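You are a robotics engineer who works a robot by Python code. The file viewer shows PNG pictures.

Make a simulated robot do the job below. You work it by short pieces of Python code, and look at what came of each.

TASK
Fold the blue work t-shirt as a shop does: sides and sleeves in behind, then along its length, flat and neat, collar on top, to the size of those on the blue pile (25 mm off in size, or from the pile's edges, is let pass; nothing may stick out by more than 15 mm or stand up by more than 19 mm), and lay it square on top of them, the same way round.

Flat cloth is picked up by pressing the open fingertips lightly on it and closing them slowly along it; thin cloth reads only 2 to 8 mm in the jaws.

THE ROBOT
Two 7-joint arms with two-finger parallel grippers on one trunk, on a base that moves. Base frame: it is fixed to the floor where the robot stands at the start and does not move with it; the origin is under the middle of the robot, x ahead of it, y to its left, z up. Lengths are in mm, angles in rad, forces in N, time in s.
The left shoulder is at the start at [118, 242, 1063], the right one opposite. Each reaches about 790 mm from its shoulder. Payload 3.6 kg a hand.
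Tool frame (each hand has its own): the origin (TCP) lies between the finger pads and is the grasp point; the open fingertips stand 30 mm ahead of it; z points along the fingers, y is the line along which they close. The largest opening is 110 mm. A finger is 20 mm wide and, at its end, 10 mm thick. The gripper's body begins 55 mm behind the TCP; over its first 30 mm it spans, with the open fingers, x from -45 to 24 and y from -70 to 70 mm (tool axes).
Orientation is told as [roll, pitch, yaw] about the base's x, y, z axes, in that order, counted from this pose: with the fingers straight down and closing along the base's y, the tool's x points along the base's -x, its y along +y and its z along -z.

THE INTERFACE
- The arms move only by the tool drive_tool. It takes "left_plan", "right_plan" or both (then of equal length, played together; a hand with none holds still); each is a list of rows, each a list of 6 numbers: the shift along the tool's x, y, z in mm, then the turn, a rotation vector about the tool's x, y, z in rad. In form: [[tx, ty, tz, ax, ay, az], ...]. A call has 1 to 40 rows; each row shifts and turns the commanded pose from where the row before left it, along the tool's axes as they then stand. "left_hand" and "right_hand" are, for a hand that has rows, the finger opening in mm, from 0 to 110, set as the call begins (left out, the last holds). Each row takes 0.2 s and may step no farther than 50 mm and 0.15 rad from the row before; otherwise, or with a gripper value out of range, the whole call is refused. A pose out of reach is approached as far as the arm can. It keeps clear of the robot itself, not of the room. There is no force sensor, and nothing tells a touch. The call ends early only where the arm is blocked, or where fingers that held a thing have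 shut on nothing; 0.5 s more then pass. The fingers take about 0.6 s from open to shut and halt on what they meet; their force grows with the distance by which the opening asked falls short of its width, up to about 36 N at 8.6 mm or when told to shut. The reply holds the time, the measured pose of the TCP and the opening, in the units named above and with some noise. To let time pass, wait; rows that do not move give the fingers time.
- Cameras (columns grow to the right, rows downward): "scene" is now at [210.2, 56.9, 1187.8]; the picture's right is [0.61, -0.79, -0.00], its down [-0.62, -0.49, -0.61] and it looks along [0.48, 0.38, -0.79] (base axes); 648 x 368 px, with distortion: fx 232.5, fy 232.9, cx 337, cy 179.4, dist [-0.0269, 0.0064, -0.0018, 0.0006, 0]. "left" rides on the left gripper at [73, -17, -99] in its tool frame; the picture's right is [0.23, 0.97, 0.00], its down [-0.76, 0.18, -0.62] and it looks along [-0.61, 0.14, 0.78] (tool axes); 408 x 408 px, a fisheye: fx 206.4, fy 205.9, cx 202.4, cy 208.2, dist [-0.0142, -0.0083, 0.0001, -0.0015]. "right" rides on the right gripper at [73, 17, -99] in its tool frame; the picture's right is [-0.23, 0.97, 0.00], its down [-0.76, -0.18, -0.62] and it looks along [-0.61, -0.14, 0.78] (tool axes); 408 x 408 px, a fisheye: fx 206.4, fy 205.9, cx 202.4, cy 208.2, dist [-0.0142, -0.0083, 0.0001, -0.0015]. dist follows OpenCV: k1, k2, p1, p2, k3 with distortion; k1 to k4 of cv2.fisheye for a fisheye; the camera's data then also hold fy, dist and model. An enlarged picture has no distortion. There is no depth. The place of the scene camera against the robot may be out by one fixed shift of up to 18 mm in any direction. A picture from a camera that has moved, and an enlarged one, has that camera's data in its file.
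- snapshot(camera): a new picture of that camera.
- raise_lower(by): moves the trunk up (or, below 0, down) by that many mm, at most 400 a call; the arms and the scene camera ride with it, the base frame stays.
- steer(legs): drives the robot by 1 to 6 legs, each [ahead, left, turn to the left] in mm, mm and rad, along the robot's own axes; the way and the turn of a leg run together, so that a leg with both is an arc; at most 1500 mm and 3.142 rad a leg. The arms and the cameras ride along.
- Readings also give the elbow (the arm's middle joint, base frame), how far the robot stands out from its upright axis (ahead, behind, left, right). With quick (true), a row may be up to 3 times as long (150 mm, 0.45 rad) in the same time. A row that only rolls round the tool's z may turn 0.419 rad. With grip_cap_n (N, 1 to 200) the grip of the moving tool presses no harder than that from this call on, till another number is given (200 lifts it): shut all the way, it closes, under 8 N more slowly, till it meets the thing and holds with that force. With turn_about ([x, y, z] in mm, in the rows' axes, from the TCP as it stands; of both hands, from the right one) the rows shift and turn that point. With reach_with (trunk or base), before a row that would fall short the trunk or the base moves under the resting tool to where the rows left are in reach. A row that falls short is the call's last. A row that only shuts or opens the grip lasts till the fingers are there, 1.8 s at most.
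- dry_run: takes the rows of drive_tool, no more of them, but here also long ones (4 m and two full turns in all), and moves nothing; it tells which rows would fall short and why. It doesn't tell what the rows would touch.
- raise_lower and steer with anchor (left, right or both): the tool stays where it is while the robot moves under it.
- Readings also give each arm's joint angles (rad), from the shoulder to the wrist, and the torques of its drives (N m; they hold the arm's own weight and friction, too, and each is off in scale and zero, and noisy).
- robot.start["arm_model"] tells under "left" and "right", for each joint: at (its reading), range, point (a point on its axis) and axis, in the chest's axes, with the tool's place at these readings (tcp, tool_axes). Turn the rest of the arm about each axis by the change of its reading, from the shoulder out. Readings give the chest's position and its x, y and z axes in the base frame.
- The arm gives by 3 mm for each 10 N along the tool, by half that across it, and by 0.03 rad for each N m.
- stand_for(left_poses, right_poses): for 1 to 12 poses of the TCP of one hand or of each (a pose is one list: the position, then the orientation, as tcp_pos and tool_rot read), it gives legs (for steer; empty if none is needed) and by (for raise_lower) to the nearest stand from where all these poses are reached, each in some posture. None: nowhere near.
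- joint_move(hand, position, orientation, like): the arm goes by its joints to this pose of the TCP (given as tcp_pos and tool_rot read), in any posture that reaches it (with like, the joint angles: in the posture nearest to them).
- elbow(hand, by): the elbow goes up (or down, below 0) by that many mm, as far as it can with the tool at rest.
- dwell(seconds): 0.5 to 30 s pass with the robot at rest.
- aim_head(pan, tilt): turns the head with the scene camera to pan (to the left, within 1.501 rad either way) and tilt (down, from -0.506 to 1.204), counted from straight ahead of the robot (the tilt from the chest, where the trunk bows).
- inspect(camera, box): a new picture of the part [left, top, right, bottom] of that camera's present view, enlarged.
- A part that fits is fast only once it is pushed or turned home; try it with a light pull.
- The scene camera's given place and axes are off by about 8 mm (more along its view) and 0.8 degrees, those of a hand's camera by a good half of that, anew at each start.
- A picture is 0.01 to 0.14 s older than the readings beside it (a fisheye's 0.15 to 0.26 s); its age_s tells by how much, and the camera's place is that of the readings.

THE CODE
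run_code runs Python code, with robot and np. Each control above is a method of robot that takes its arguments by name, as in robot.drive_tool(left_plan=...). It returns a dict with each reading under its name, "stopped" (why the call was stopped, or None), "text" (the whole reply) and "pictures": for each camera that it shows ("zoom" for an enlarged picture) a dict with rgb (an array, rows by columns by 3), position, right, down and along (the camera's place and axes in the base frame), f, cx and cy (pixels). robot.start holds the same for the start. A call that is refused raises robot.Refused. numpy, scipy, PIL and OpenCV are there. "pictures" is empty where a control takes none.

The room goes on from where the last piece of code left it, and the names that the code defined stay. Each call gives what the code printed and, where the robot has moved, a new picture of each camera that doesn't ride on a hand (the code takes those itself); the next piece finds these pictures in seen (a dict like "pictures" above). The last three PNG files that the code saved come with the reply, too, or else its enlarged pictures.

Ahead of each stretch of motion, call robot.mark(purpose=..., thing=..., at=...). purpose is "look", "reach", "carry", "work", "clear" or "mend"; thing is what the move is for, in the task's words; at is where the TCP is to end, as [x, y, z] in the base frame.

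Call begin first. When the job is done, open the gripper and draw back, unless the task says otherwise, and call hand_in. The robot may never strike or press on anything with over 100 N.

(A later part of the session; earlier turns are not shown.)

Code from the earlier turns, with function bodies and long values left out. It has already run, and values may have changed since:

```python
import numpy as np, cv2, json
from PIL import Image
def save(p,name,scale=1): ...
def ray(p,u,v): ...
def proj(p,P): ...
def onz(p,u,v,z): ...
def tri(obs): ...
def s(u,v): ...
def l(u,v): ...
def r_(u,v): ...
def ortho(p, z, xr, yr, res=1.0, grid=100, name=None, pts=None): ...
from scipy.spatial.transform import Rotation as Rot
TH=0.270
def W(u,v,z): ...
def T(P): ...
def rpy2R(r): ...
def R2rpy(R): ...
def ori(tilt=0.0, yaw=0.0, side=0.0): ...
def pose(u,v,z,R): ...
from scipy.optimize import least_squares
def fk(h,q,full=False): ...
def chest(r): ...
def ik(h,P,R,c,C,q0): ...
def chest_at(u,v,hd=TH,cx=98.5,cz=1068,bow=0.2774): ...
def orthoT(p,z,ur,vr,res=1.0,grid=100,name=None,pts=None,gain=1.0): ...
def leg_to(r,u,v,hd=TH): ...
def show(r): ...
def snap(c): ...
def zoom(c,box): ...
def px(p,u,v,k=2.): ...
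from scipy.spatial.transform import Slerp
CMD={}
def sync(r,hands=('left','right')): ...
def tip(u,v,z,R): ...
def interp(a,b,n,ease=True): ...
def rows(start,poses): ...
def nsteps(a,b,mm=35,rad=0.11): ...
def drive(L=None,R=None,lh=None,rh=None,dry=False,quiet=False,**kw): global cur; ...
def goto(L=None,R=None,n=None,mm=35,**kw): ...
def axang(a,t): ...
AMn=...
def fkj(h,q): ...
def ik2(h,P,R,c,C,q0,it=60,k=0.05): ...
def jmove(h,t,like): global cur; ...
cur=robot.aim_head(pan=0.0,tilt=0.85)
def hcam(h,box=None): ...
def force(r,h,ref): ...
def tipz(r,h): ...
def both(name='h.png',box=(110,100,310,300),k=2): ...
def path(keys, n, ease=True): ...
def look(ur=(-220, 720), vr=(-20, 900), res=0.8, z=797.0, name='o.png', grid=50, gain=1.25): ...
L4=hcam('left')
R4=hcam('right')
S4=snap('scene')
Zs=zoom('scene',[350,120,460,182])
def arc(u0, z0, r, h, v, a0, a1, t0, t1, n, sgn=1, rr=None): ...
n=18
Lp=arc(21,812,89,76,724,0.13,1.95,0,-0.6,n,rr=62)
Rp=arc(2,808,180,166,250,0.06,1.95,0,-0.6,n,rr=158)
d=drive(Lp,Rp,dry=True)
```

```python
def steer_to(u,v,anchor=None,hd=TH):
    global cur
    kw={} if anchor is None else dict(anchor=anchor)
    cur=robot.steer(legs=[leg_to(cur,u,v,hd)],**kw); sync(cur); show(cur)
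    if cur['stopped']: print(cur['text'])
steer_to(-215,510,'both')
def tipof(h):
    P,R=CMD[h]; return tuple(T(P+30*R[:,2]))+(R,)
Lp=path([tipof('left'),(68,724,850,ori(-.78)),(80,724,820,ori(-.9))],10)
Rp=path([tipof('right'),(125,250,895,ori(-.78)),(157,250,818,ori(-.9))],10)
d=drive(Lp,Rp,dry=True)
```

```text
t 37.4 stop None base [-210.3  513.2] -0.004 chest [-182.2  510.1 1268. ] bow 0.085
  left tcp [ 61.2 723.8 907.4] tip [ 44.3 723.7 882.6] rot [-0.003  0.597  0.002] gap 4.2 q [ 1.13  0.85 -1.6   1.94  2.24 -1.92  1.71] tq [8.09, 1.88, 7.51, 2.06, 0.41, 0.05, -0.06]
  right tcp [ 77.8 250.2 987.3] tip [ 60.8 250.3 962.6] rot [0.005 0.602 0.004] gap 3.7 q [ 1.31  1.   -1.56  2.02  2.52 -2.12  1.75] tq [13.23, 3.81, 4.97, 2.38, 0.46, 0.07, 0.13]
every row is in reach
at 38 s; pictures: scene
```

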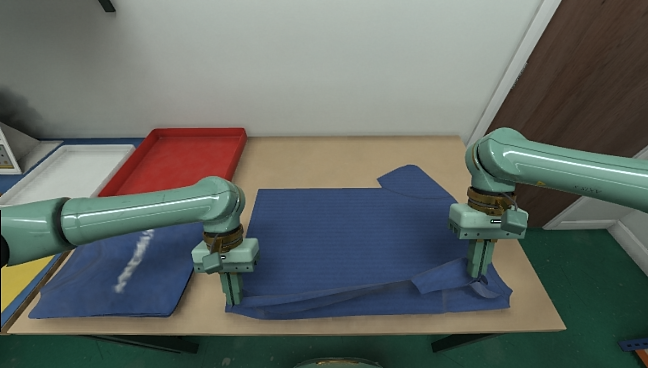

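```python
a=drive(Lp,Rp)
Z=look(ur=(-30,570),z=800.); save(Z,'z1.png',2); both()
```

```text
t 40.4 stop None base [-210.5  513.1] -0.004 chest [-182.7  509.9 1268.1] bow 0.084
  left tcp [102.5 723.5 839.3] tip [ 79.  723.6 820.6] rot [ 0.003  0.897 -0.003] gap 4.2 q [ 1.07  0.55 -1.67  1.27  2.53 -2.12  1.45] tq [9.62, 1.95, 6.54, 1.66, 0.29, 0.03, -0.02]
  right tcp [180.2 249.5 838.2] tip [156.6 249.6 819.6] rot [0.007 0.904 0.004] gap 3.7 q [ 1.11  0.37 -1.63  0.71  2.64 -2.38  1.25] tq [16.71, 3.12, 2.67, 0.77, -0.45, 0.15, 0.08]
at 41 s; pictures: scene, o.png, z1.png, h.png
```

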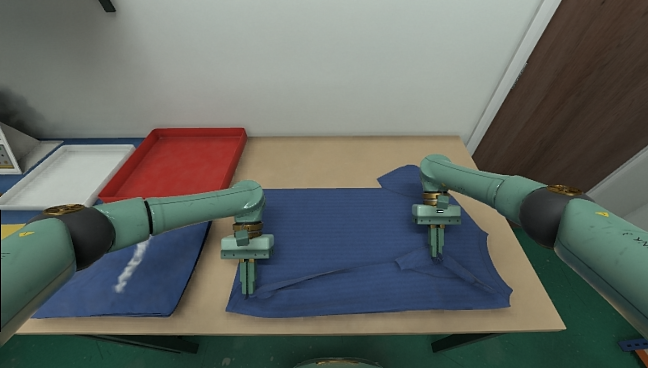

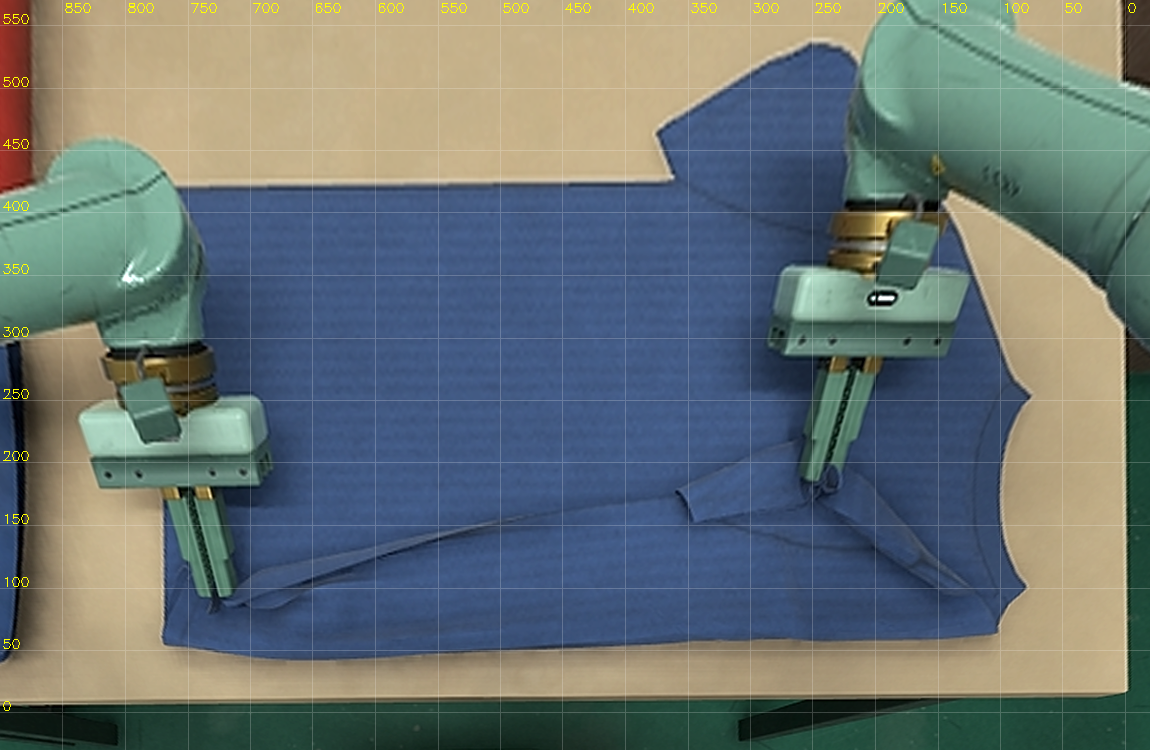

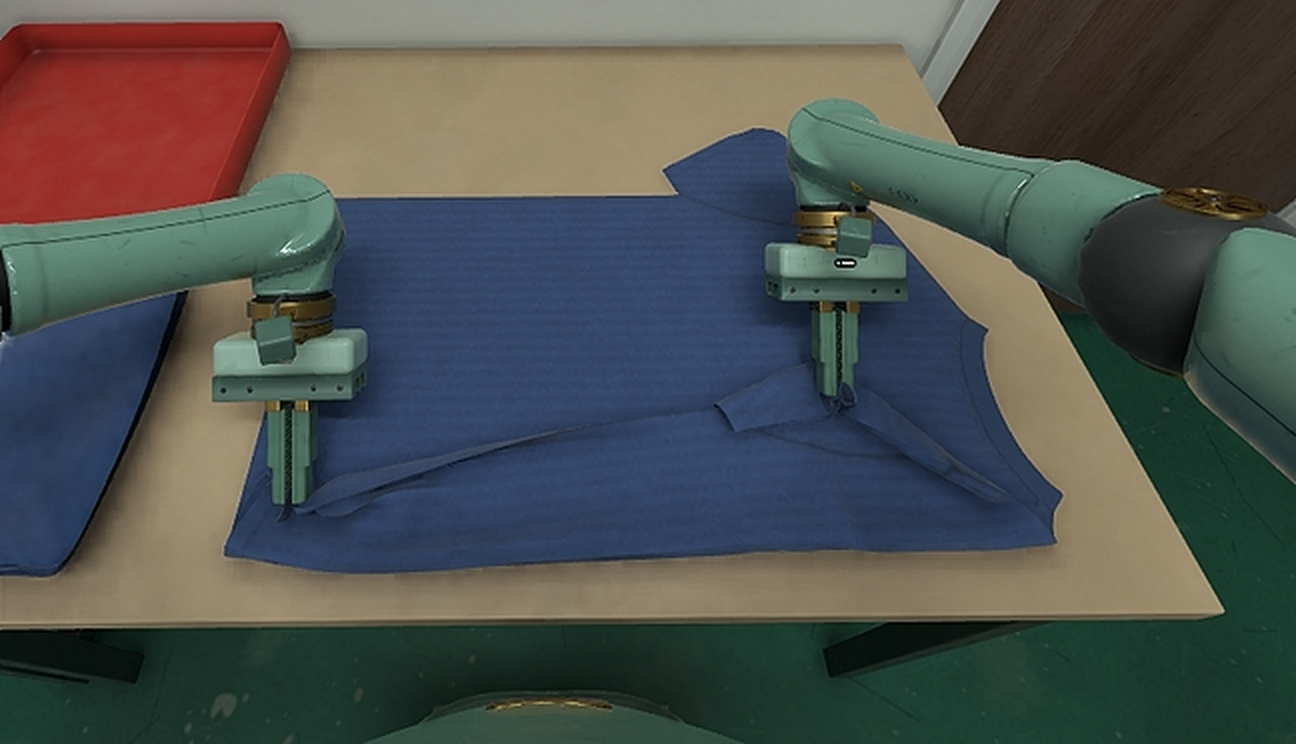

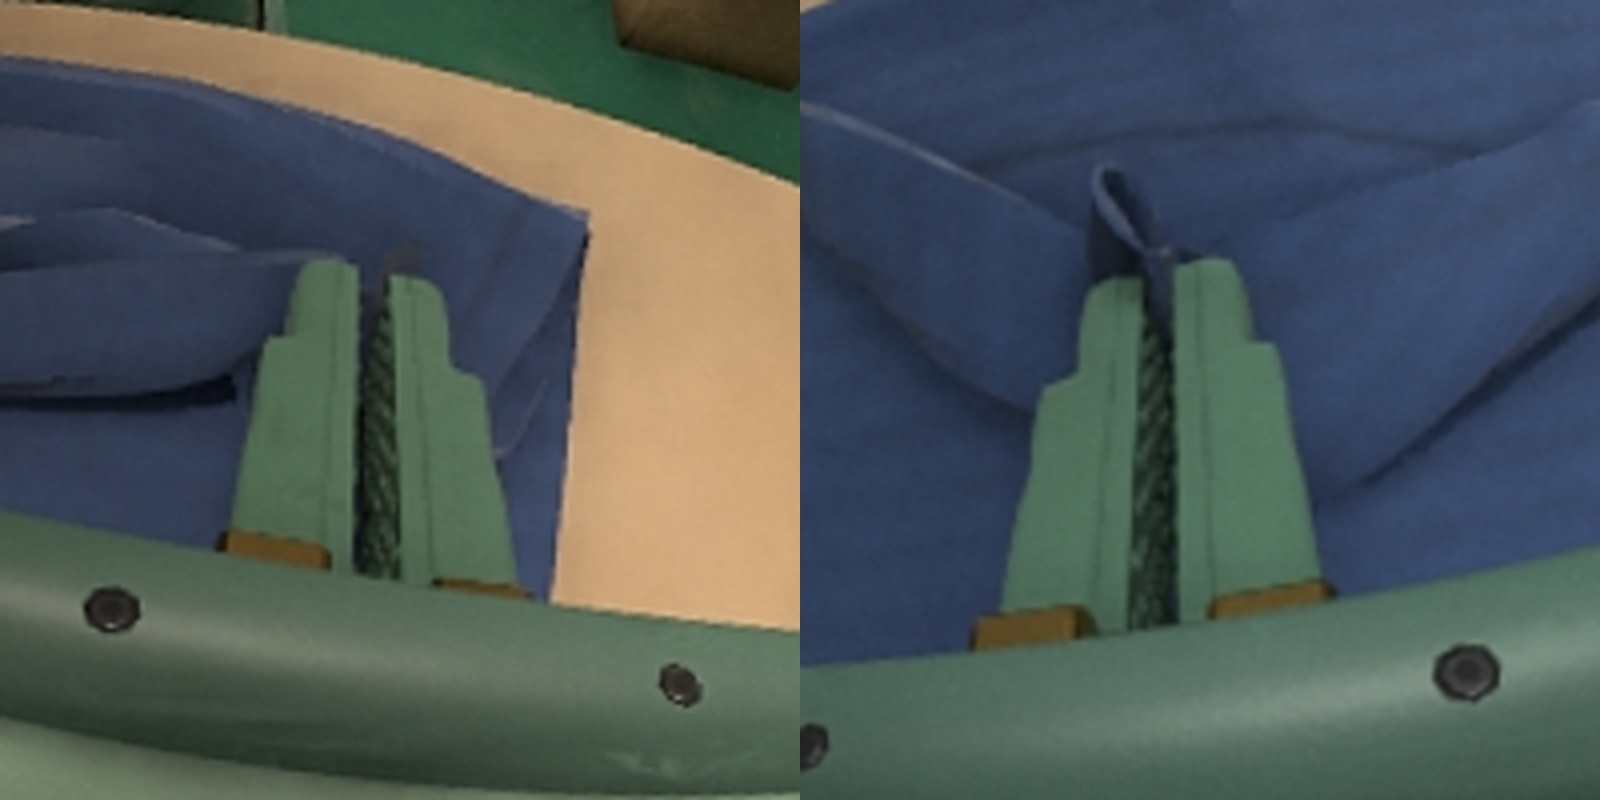

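```python
def chest_h(u,v,cz):
    bow=np.interp(cz,[1068,1268,1400],[0.278,0.085,0.03]); cx=np.interp(cz,[1068,1268,1400],[98.5,30,12]); return chest_at(u,v,cx=cx,cz=cz,bow=bow)
for ub in(-212,-170):
  for cz in(1268,1168,1068):
    c,C=chest_h(ub,513,cz); s_=''
    for h,uu,vv in(('right',150,250),('left',61,724)):
        for t in(-1.1,-1.25,-1.4):
            q,e,el,mg=ik2(h,*tip(uu,vv,835,ori(t)),c,C,np.array(cur[h+'_joint angles']),it=80); s_+=f' {h[0]}{t}: e{e:.0f} m{mg:.2f} |'
    print(ub,cz,s_)
for t in(-1.1,-1.25,-1.4):
    a=robot.dry_run(left_plan=rows(CMD['left'],interp(CMD['left'],tip(61,724,835,ori(t)),6)),right_plan=rows(CMD['right'],interp(CMD['right'],tip(150,250,835,ori(t)),6))); print(t,a['text'])
```

```text
-212 1268  r-1.1: e36 m0.02 | r-1.25: e294 m0.02 | r-1.4: e286 m0.02 | l-1.1: e0 m0.05 | l-1.25: e65 m0.02 | l-1.4: e346 m0.02 |
-212 1168  r-1.1: e105 m0.02 | r-1.25: e274 m0.02 | r-1.4: e382 m0.02 | l-1.1: e23 m0.02 | l-1.25: e83 m0.02 | l-1.4: e191 m0.02 |
-212 1068  r-1.1: e168 m0.02 | r-1.25: e272 m0.02 | r-1.4: e414 m0.02 | l-1.1: e72 m0.02 | l-1.25: e131 m0.02 | l-1.4: e244 m0.02 |
-170 1268  r-1.1: e22 m0.02 | r-1.25: e199 m0.02 | r-1.4: e464 m0.02 | l-1.1: e0 m0.15 | l-1.25: e23 m0.02 | l-1.4: e117 m0.02 |
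-170 1168  r-1.1: e60 m0.02 | r-1.25: e151 m0.02 | r-1.4: e295 m0.02 | l-1.1: e0 m0.04 | l-1.25: e43 m0.02 | l-1.4: e108 m0.02 |
-170 1068  r-1.1: e114 m0.02 | r-1.25: e194 m0.02 | r-1.4: e311 m0.02 | l-1.1: e40 m0.02 | l-1.25: e84 m0.02 | l-1.4: e144 m0.02 |
-1.1 every row is in reach
-1.25 left hand would fall short: row 5 (row 5: joint 5 at its end (1 is at the shoulder); short by 3.0 mm and 0.052 rad; another posture of the arm reaches the last pose; with reach_with the robot looks for a place from which the rows are in reach)
right hand would fall short: row 4, 5 (row 4: joint 5 at its end (1 is at the shoulder); short by 1.0 mm and 0.07 rad; the last pose is in reach with the trunk moved by -100.0 mm; with reach_with the robot looks for a place from which the rows are in reach)
-1.4 left hand would fall short: row 4, 5, 6 (row 4: joint 5 at its end (1 is at the shoulder); short by 3.0 mm and 0.105 rad; another posture of the arm reaches the last pose; with reach_with the robot looks for a place from which the rows are in reach)
right hand would fall short: row 3, 4, 5, 6 (row 3: the arm is stretched; short by 1.0 mm and 0.105 rad; the last pose is in reach with the trunk moved by -150.0 mm; with reach_with the robot looks for a place from which the rows are in reach)
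at 41 s; pictures: scene
```

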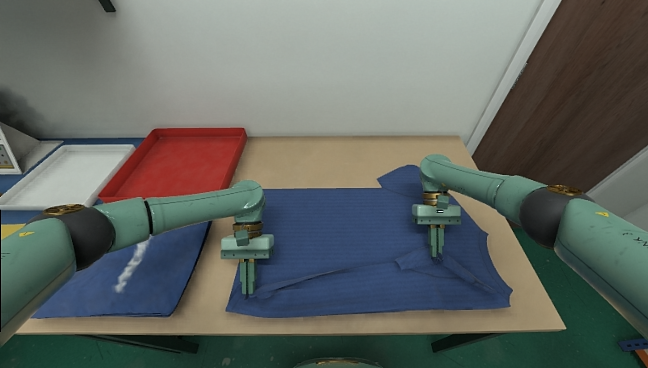

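```python
def ik3(h,P,R,c,C,q0,w=1.0,mg=0.03):
    m=AMn[h]; Pc=C.T@(P-c); Rc=C.T@R; lo,hi=m['rg'].T; q0=np.clip(q0,lo+mg+1e-3,hi-mg-1e-3)
    def f(q):
        p,r,J,_=fkj(h,q); return np.r_[p-Pc,200*Rot.from_matrix(r@Rc.T).as_rotvec(),w*(q-q0)]
    def jf(q): return np.r_[fkj(h,q)[2],w*np.eye(7)]
    s_=least_squares(f,q0,jf,bounds=(lo+mg,hi-mg),max_nfev=100); q=s_.x
    return q,np.linalg.norm(s_.fun[:6]),c+C@fkj(h,q)[3][3],np.minimum(q-lo,hi-q).min()
for ub in(-212,-170):
  for cz in(1268,1168,1068):
    c,C=chest_h(ub,513,cz); s_=''
    for h,uu,vv in(('right',150,250),('left',61,724)):
        for t in(-1.1,-1.25,-1.4):
            q,e,el,mg=ik3(h,*tip(uu,vv,835,ori(t)),c,C,np.array(cur[h+'_joint angles'])); s_+=f' {h[0]}{t}: e{e:.0f} {q[4]:.1f},{q[5]:.1f} |'
    print(ub,cz,s_)
Zc=zoom('scene',[380,225,520,315]); save(Zc,'z1.png',2)
Zc=zoom('scene',[215,245,355,325]); save(Zc,'z2.png',2)
```

```text
-212 1268  r-1.1: e9 2.8,-2.8 | r-1.25: e36 2.8,-2.8 | r-1.4: e64 2.8,-2.8 | l-1.1: e0 2.8,-2.3 | l-1.25: e23 2.8,-2.5 | l-1.4: e50 2.8,-2.5 |
-212 1168  r-1.1: e41 2.8,-2.3 | r-1.25: e67 2.8,-2.3 | r-1.4: e93 2.8,-2.3 | l-1.1: e13 2.8,-2.1 | l-1.25: e39 2.8,-2.1 | l-1.4: e65 2.8,-2.1 |
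-212 1068  r-1.1: e68 2.8,-2.0 | r-1.25: e93 2.8,-2.0 | r-1.4: e118 2.8,-2.0 | l-1.1: e40 2.8,-1.8 | l-1.25: e63 2.8,-1.9 | l-1.4: e86 2.8,-1.9 |
-170 1268  r-1.1: e8 2.8,-2.6 | r-1.25: e34 2.8,-2.7 | r-1.4: e55 2.8,-2.8 | l-1.1: e0 2.7,-2.2 | l-1.25: e10 2.8,-2.4 | l-1.4: e37 2.8,-2.4 |
-170 1168  r-1.1: e29 2.8,-2.2 | r-1.25: e55 2.8,-2.2 | r-1.4: e81 2.8,-2.2 | l-1.1: e0 2.8,-2.1 | l-1.25: e24 2.8,-2.0 | l-1.4: e49 2.8,-2.1 |
-170 1068  r-1.1: e56 2.8,-1.9 | r-1.25: e80 2.8,-1.9 | r-1.4: e104 2.8,-1.9 | l-1.1: e24 2.8,-1.8 | l-1.25: e46 2.8,-1.8 | l-1.4: e69 2.8,-1.8 |
at 41 s; pictures: z1.png, z2.png
```

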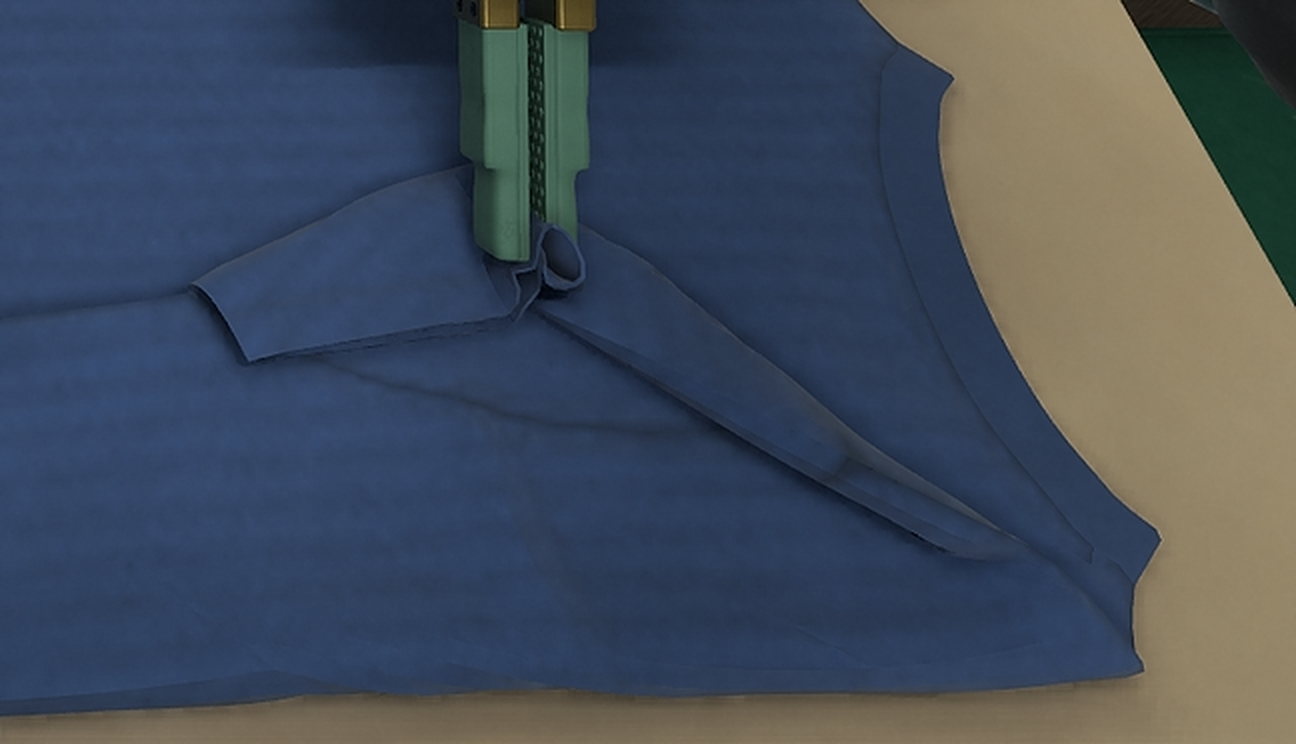

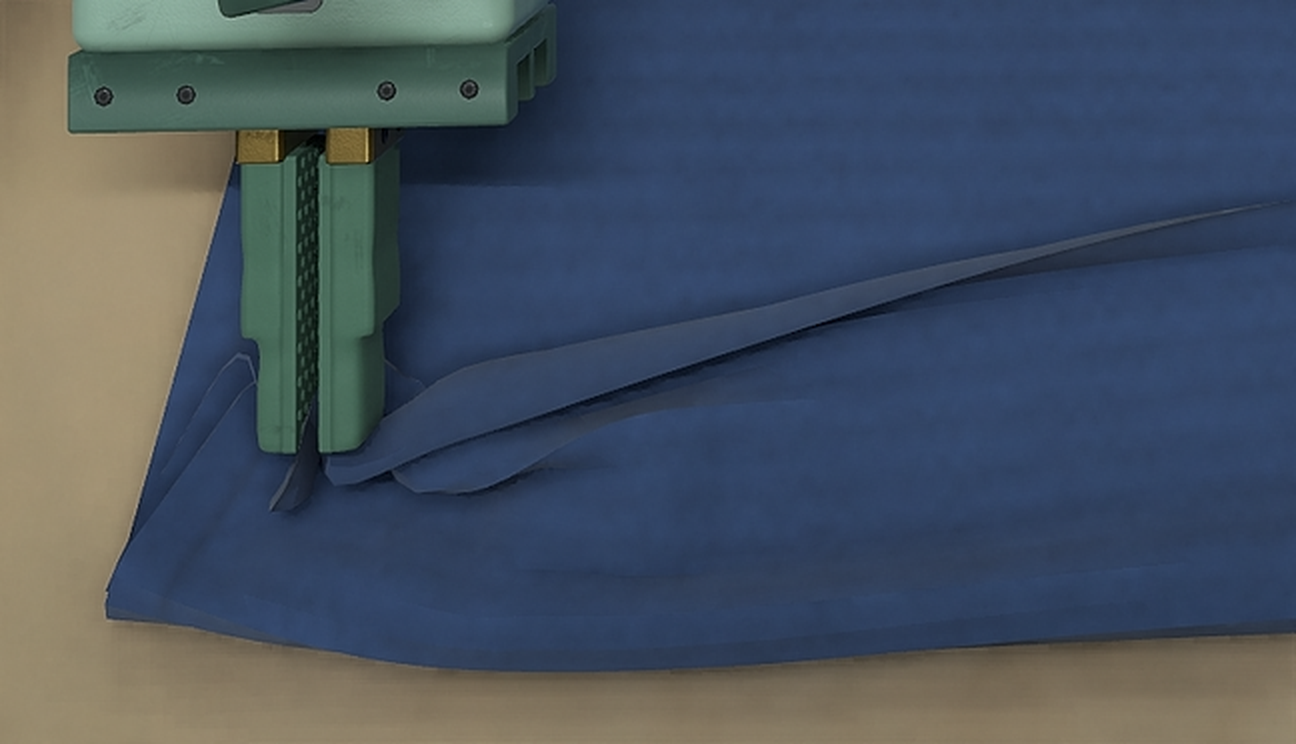

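```python
from scipy.interpolate import PchipInterpolator, CubicSpline
def kpath(keys,times):
    # keys: (u,v,z,R) at the given row numbers (first 0)
    P=np.array([k[:3] for k in keys],float); f=PchipInterpolator(times,P); sl=Slerp(times,Rot.from_matrix([k[3] for k in keys]))
    return [tip(*f(i),sl(i).as_matrix()) for i in range(1,int(times[-1])+1)]
ts=[0,4,7,10,14,17,20,23,27]
tl_=[-.9,-.82,-.75,-.7,-.7,-.8,-.9,-1.0,-1.08]
Rk=[(157,820),(130,895),(70,946),(0,958),(-55,936),(-10,940),(45,926),(97,888),(126,842)]
Lk=[(80,820),(68,857),(40,880),(5,882),(-22,864),(8,868),(25,863),(40,853),(52,841)]
Rp=kpath([tipof('right')]+[(u,250,z,ori(t)) for (u,z),t in zip(Rk[1:],tl_[1:])],ts)
Lp=kpath([tipof('left')]+[(u,v,z,ori(t)) for (u,z),t,v in zip(Lk[1:],tl_[1:],[724,724,724,724,726,728,730,732])],ts)
d=drive(Lp,Rp,dry=True)
if 'every row' in d['text']:
    robot.mark(purpose="mend",thing="near side fold of the blue work t-shirt",at=list(map(float,Lp[-1][0])))
    a=drive(Lp,Rp)
    Z=look(ur=(-30,570),z=800.); save(Z,'z1.png',2); both()
```

```text
right hand would fall short: row 24, 25, 26 (row 24: joint 5 at its end (1 is at the shoulder); short by 8.0 mm and 0.017 rad; another posture of the arm reaches the last pose; with reach_with the robot looks for a place from which the rows are in reach)
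at 41 s; pictures: scene
```

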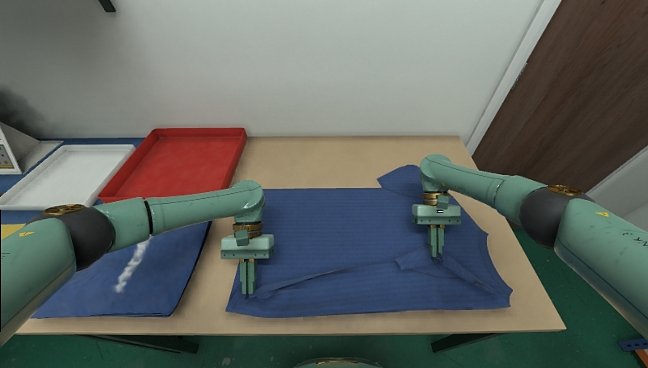

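```python
for trr in([-.9,-.8,-.72,-.7,-.7,-.76,-.82,-.92,-1.08],[-.9,-.8,-.72,-.7,-.7,-.74,-.8,-.88,-1.04],[-.9,-.8,-.72,-.7,-.7,-.72,-.78,-.86,-1.0]):
    Rp=kpath([tipof('right')]+[(u,250,z,ori(t)) for (u,z),t in zip(Rk[1:],trr[1:])],ts)
    d=drive(Lp,Rp,dry=True)
    if 'every row' in d['text']: break
if 'every row' in d['text']:
    robot.mark(purpose="mend",thing="near side fold of the blue work t-shirt",at=list(map(float,Lp[-1][0])))
    a=drive(Lp,Rp)
    Z=look(ur=(-30,570),z=800.); save(Z,'z1.png',2); both()
```

```text
right hand would fall short: row 26, 27 (row 26: joint 5 at its end (1 is at the shoulder); short by 6.0 mm and 0.017 rad; another posture of the arm reaches the last pose; with reach_with the robot looks for a place from which the rows are in reach)
every row is in reach
t 47.5 stop None base [-210.4  513.1] -0.004 chest [-182.   509.8 1268.2] bow 0.085
  left tcp [ 78.2 731.7 854.7] tip [ 51.8 731.8 840.5] rot [0.007 1.077 0.006] gap 4.2 q [ 1.1   0.56 -1.77  1.26  2.76 -2.23  1.5 ] tq [9.56, 1.85, 6.34, 1.22, 0.39, -0.09, -0.04]
  right tcp [152.  249.4 857.7] tip [126.2 249.4 842.5] rot [-0.002  1.039 -0.003] gap 3.7 q [ 1.08  0.44 -1.58  0.84  2.86 -2.64  1.54] tq [17.51, 3.48, 3.18, 1.56, 0.29, -0.02, 0.11]
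at 48 s; pictures: scene, o.png, z1.png, h.png
```

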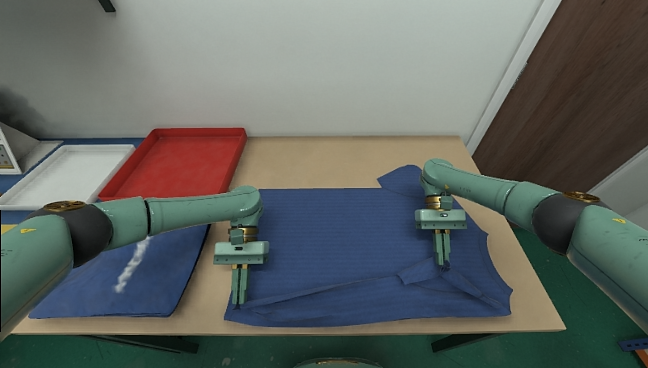

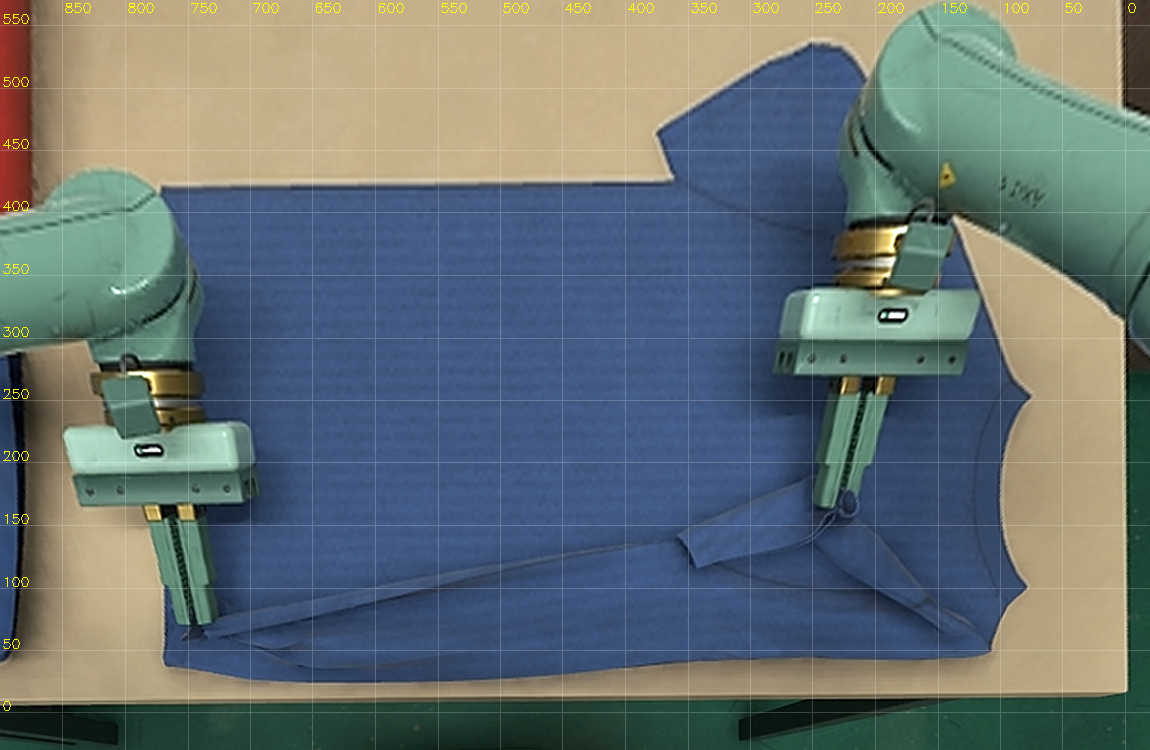

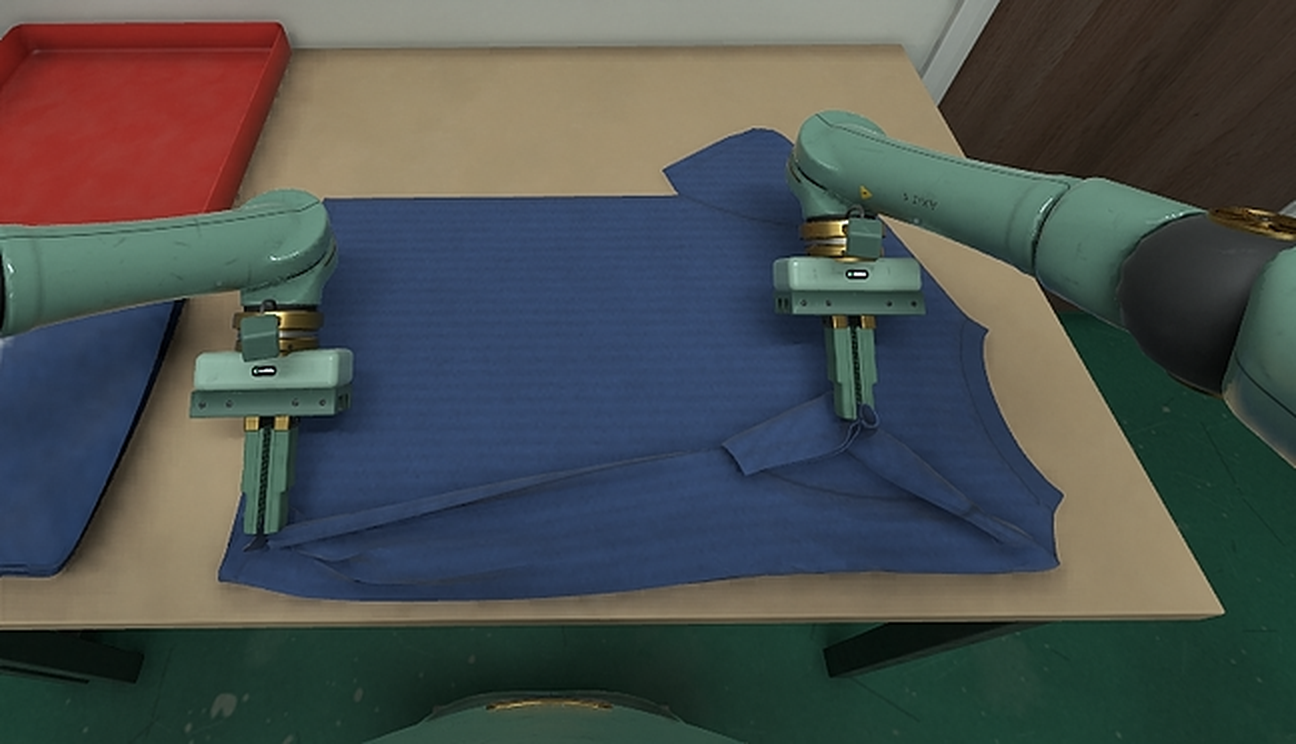

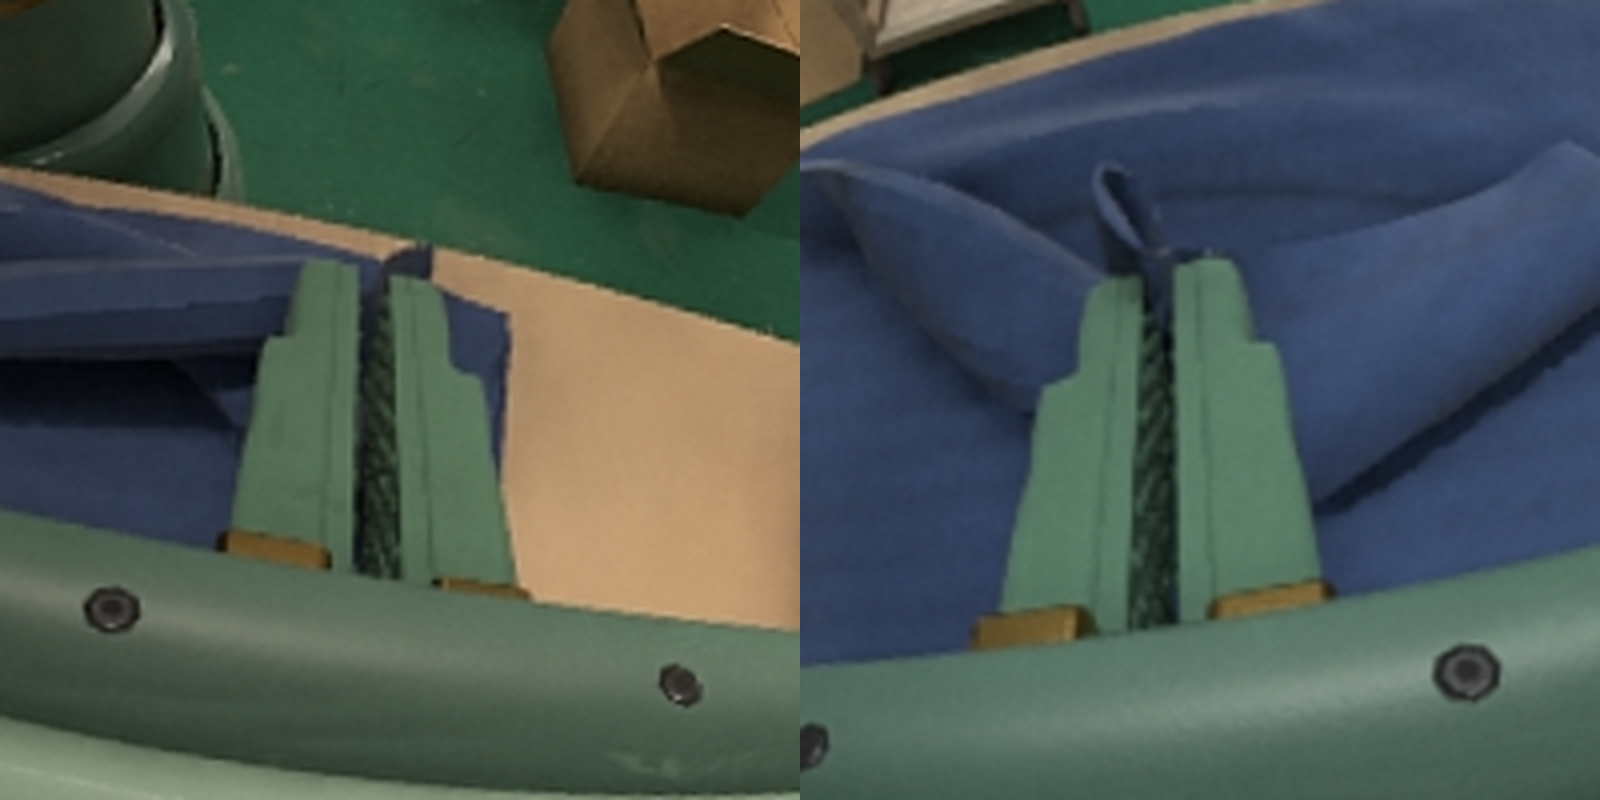

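```python
robot.mark(purpose="work",thing="fold the near side and sleeve of the blue work t-shirt in",at=list(map(float,tip(66,734,834,ori(-1.08))[0])))
a=goto(tip(66,734,834,ori(-1.08)),tip(148,250,834,ori(-1.04)),n=3)
Z=look(ur=(-30,570),z=800.,name='o0.png')
robot.mark(purpose="clear",thing="blue work t-shirt",at=list(map(float,tip(140,740,875,ori(-.7))[0])))
a=drive([CMD['left']]*2,[CMD['right']]*2,lh=55,rh=55,quiet=True)
Z=zoom('scene',[200,190,540,340]); save(Z,'z1.png',2)
a=goto(tip(150,740,880,ori(-.6)),tip(225,250,880,ori(-.55)),n=6)
Z=look(ur=(-30,570),z=800.)
```

```text
t 48.9 stop None base [-210.5  513.1] -0.004 chest [-181.8  510.2 1268. ] bow 0.085
  left tcp [ 92.3 734.4 848. ] tip [ 65.9 734.4 833.8] rot [0.004 1.079 0.002] gap 4.2 q [ 1.1   0.51 -1.78  1.16  2.79 -2.27  1.47] tq [9.78, 1.93, 5.97, 0.95, 0.32, -0.12, -0.01]
  right tcp [174.6 250.2 848.9] tip [148.7 250.2 833.8] rot [-0.000e+00  1.042e+00 -1.000e-03] gap 3.7 q [ 1.05  0.27 -1.43  0.51  2.86 -2.87  1.57] tq [18.44, 2.85, 2.14, 1.77, -0.05, 0.07, 0.14]
t 51.9 stop None base [-210.5  513.1] -0.004 chest [-182.   510.  1268.5] bow 0.085
  left tcp [167.9 739.9 904.8] tip [150.9 740.  880.1] rot [-0.     0.604 -0.005] gap 54.6 q [ 1.24  0.68 -1.61  1.48  2.4  -2.05  1.48] tq [10.19, 1.24, 8.03, 1.2, 0.27, 0.04, -0.06]
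  right tcp [241.9 249.4 907. ] tip [226.3 249.5 881.3] rot [0.003 0.545 0.001] gap 55.0 q [ 1.12  0.55 -1.24  1.11  2.32 -2.38  1.44] tq [17.62, 2.85, 4.38, 3.01, 0.18, 0.08, 0.08]
at 52 s; pictures: scene, o0.png, z1.png, o.png
```

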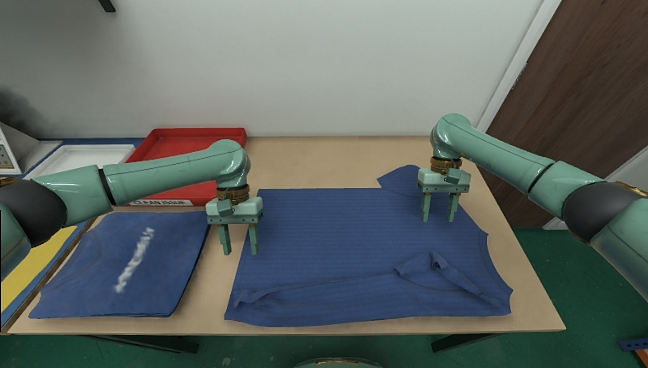

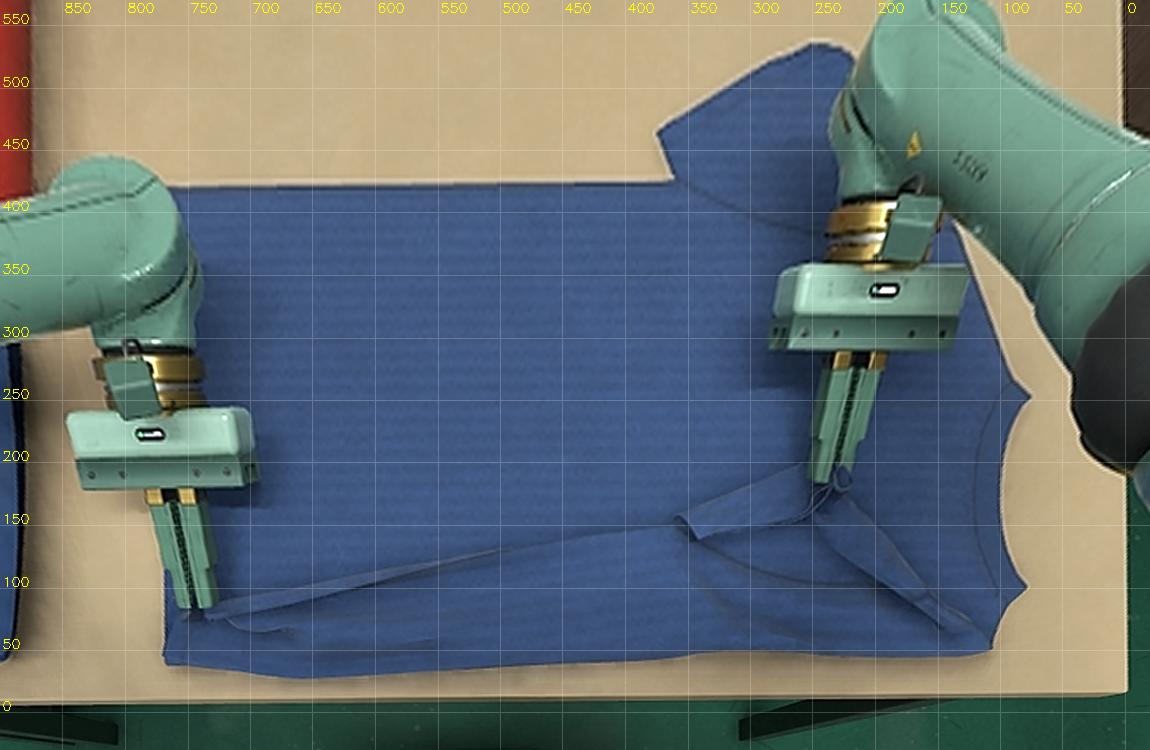

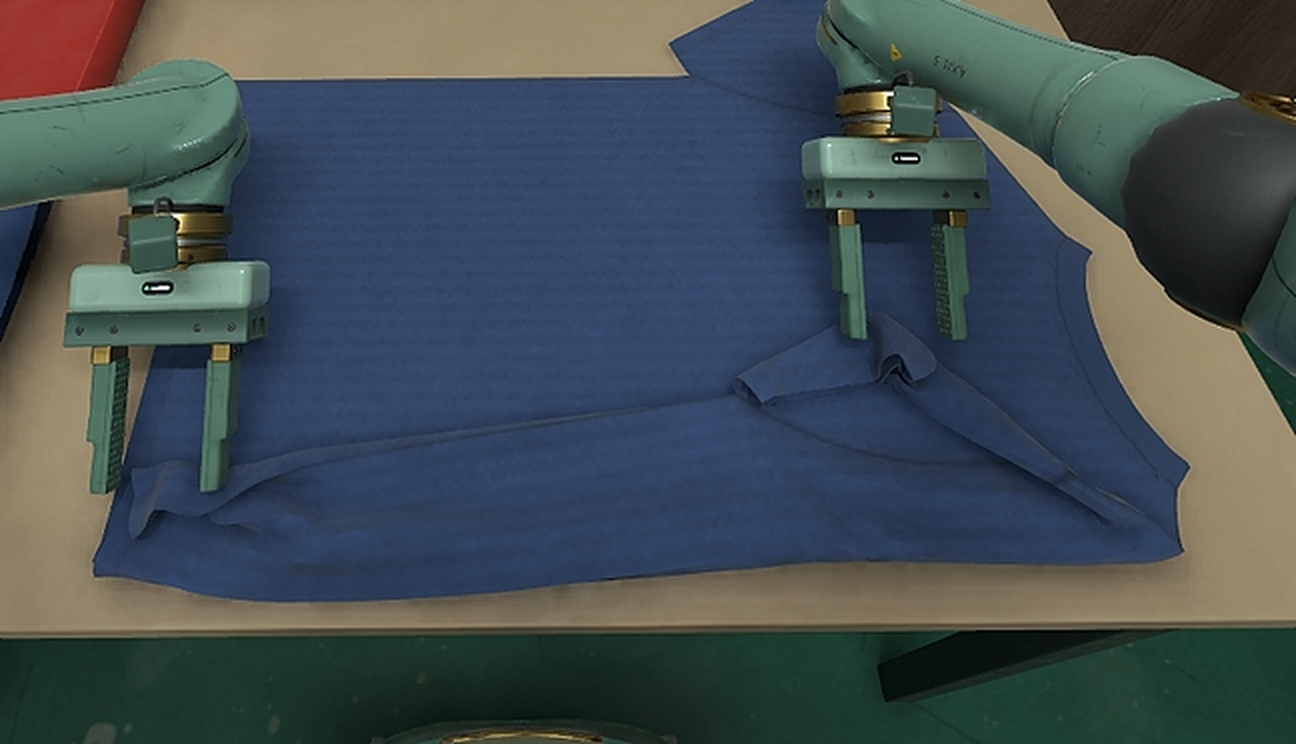

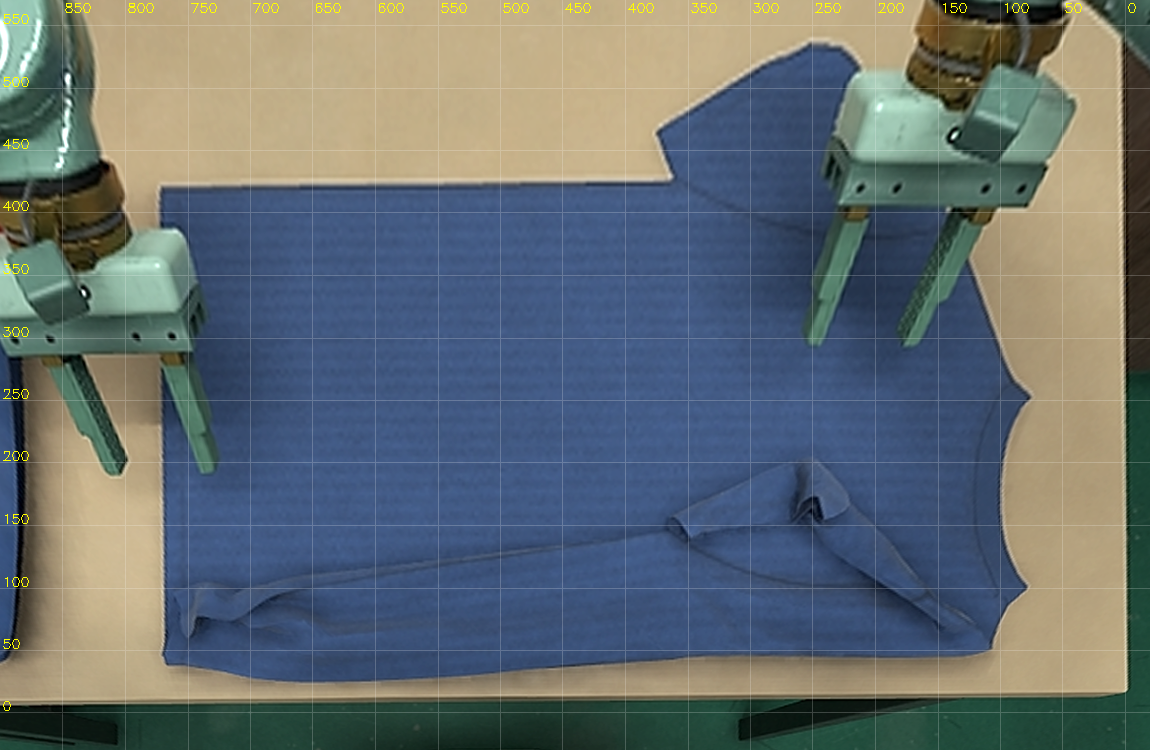

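```python
Za=zoom('scene',[215,270,315,335]); Zb=zoom('scene',[385,235,515,325])
La=hcam('left'); Ra=hcam('right')
def pair(a,b,name,h=600):
    ims=[Image.fromarray(p['rgb'] if isinstance(p,dict) else p) for p in(a,b)]; ims=[im.resize((int(im.width*h/im.height),h),Image.LANCZOS) for im in ims]
    o=Image.new('RGB',(ims[0].width+ims[1].width,h)); o.paste(ims[0],(0,0)); o.paste(ims[1],(ims[0].width,0)); o.save(name)
def enh(p,g=1.7):
    return np.clip(p['rgb'].astype(float)*g,0,255).astype(np.uint8)
pair(enh(Za),enh(Zb),'z1.png',560)
Lz=hcam('left',[110,90,290,270]); Rz=hcam('right',[110,90,290,270]); pair(enh(Lz),enh(Rz),'z2.png',800)
```

```text
at 52 s; pictures: z1.png, z2.png
```

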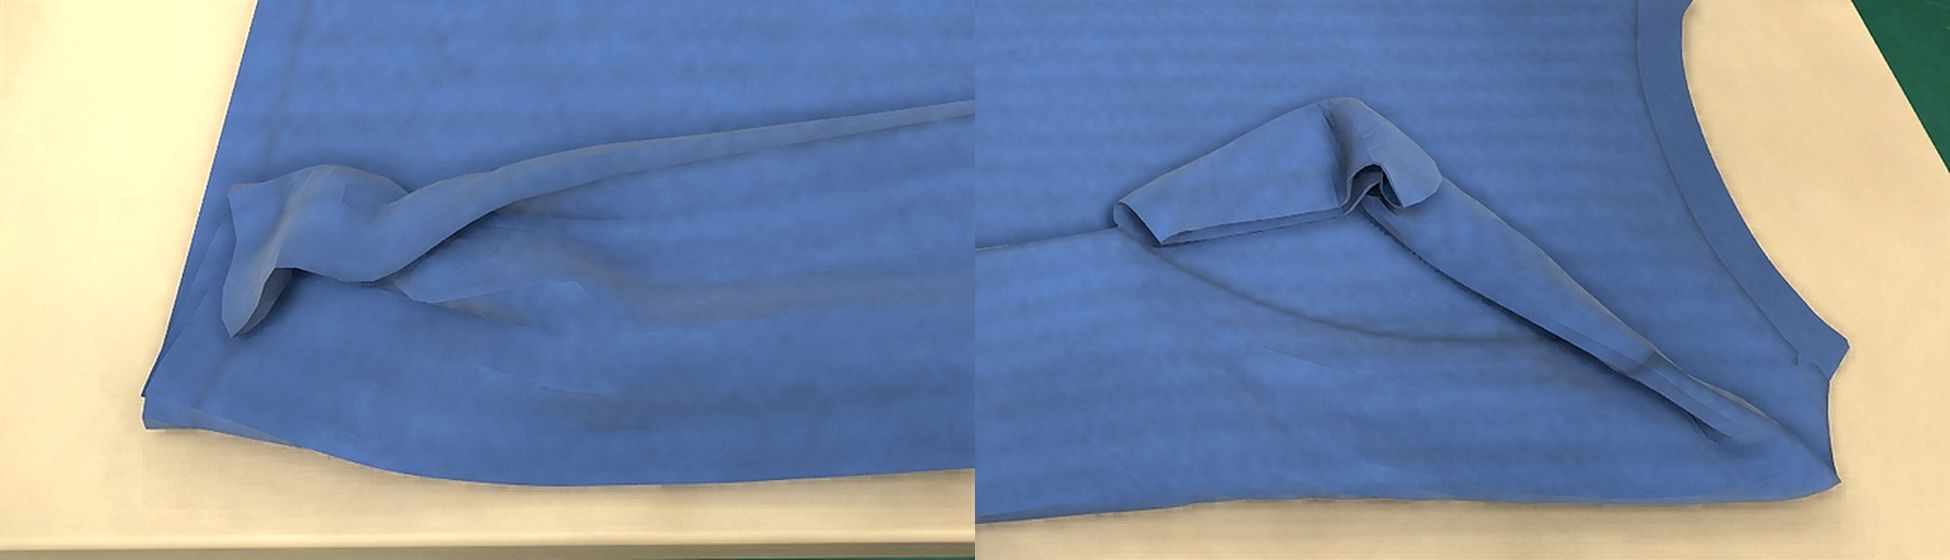

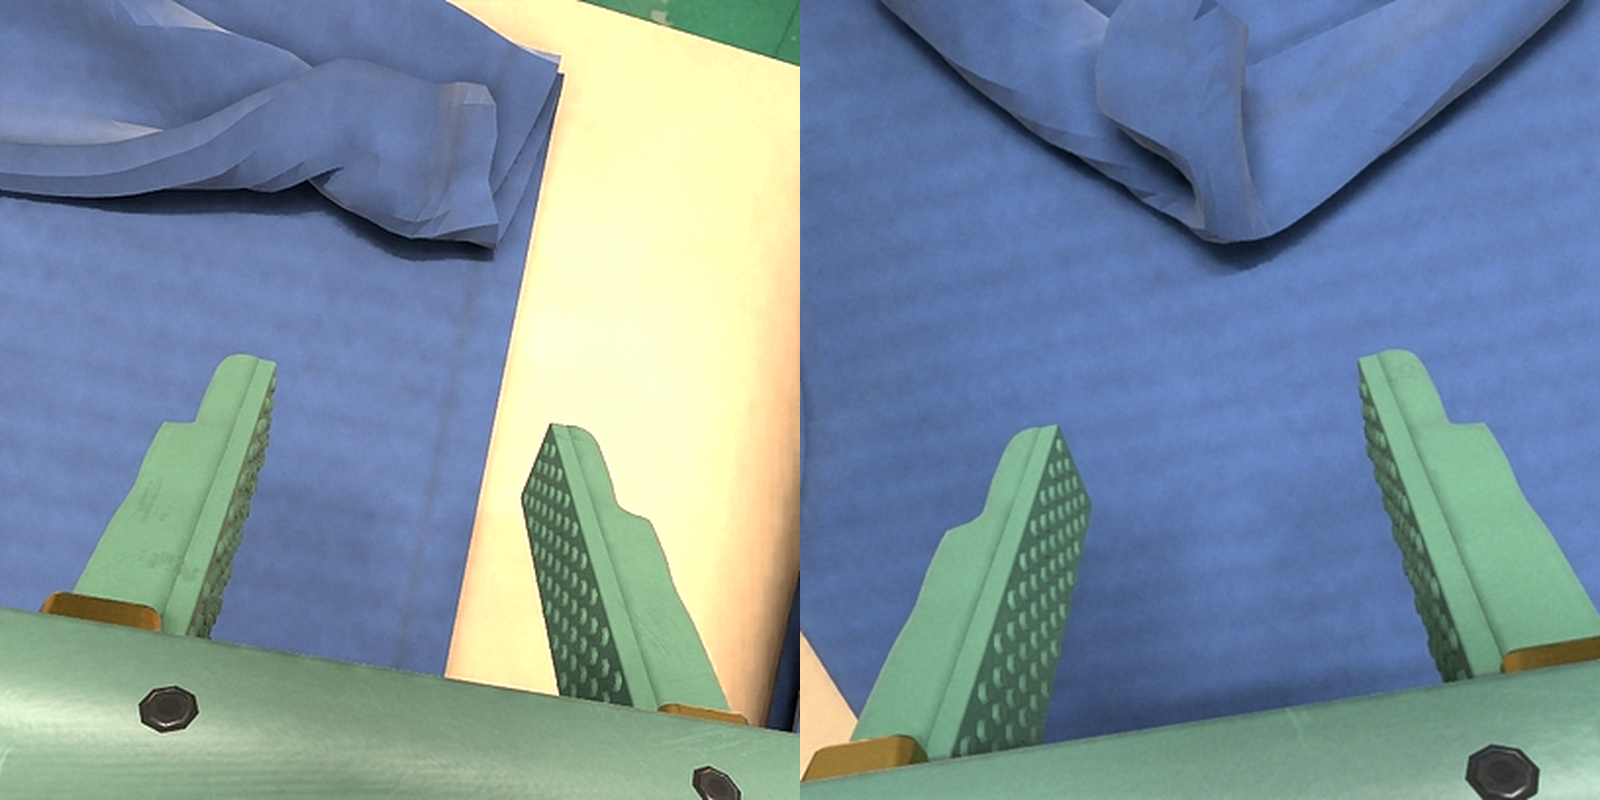

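```python
S=snap('scene'); out=[]
for h in('left','right'):
    P=np.array(cur[h+'_tcp_pos']); R=rpy2R(cur[h+'_tool_rot']); g=cur[h+'_finger_gap']/2
    c=proj(S,P+30*R[:,2]); Zh=zoom('scene',[int(c[0]-54),int(c[1]-35),int(c[0]+54),int(c[1]+27)])
    im=cv2.resize(enh(Zh,1.3),None,fx=1.5,fy=1.5,interpolation=cv2.INTER_CUBIC)
    for y in(-g,g):
        q=(proj(Zh,P+R@np.array([10,y,30]))+.5)*1.5-.5; cv2.circle(im,(int(round(q[0])),int(round(q[1]))),3,(255,0,0),-1); print(h,q.round(1))
    out.append((Zh,im))
pair(out[0][1],out[1][1],'z1.png',out[0][1].shape[0]); print(out[0][1].shape)
```

```text
left [587.3 335.7]
left [375.9 334.5]
right [599.7 331.7]
right [402.7 331.2]
(558, 972, 3)
at 52 s; pictures: z1.png
```

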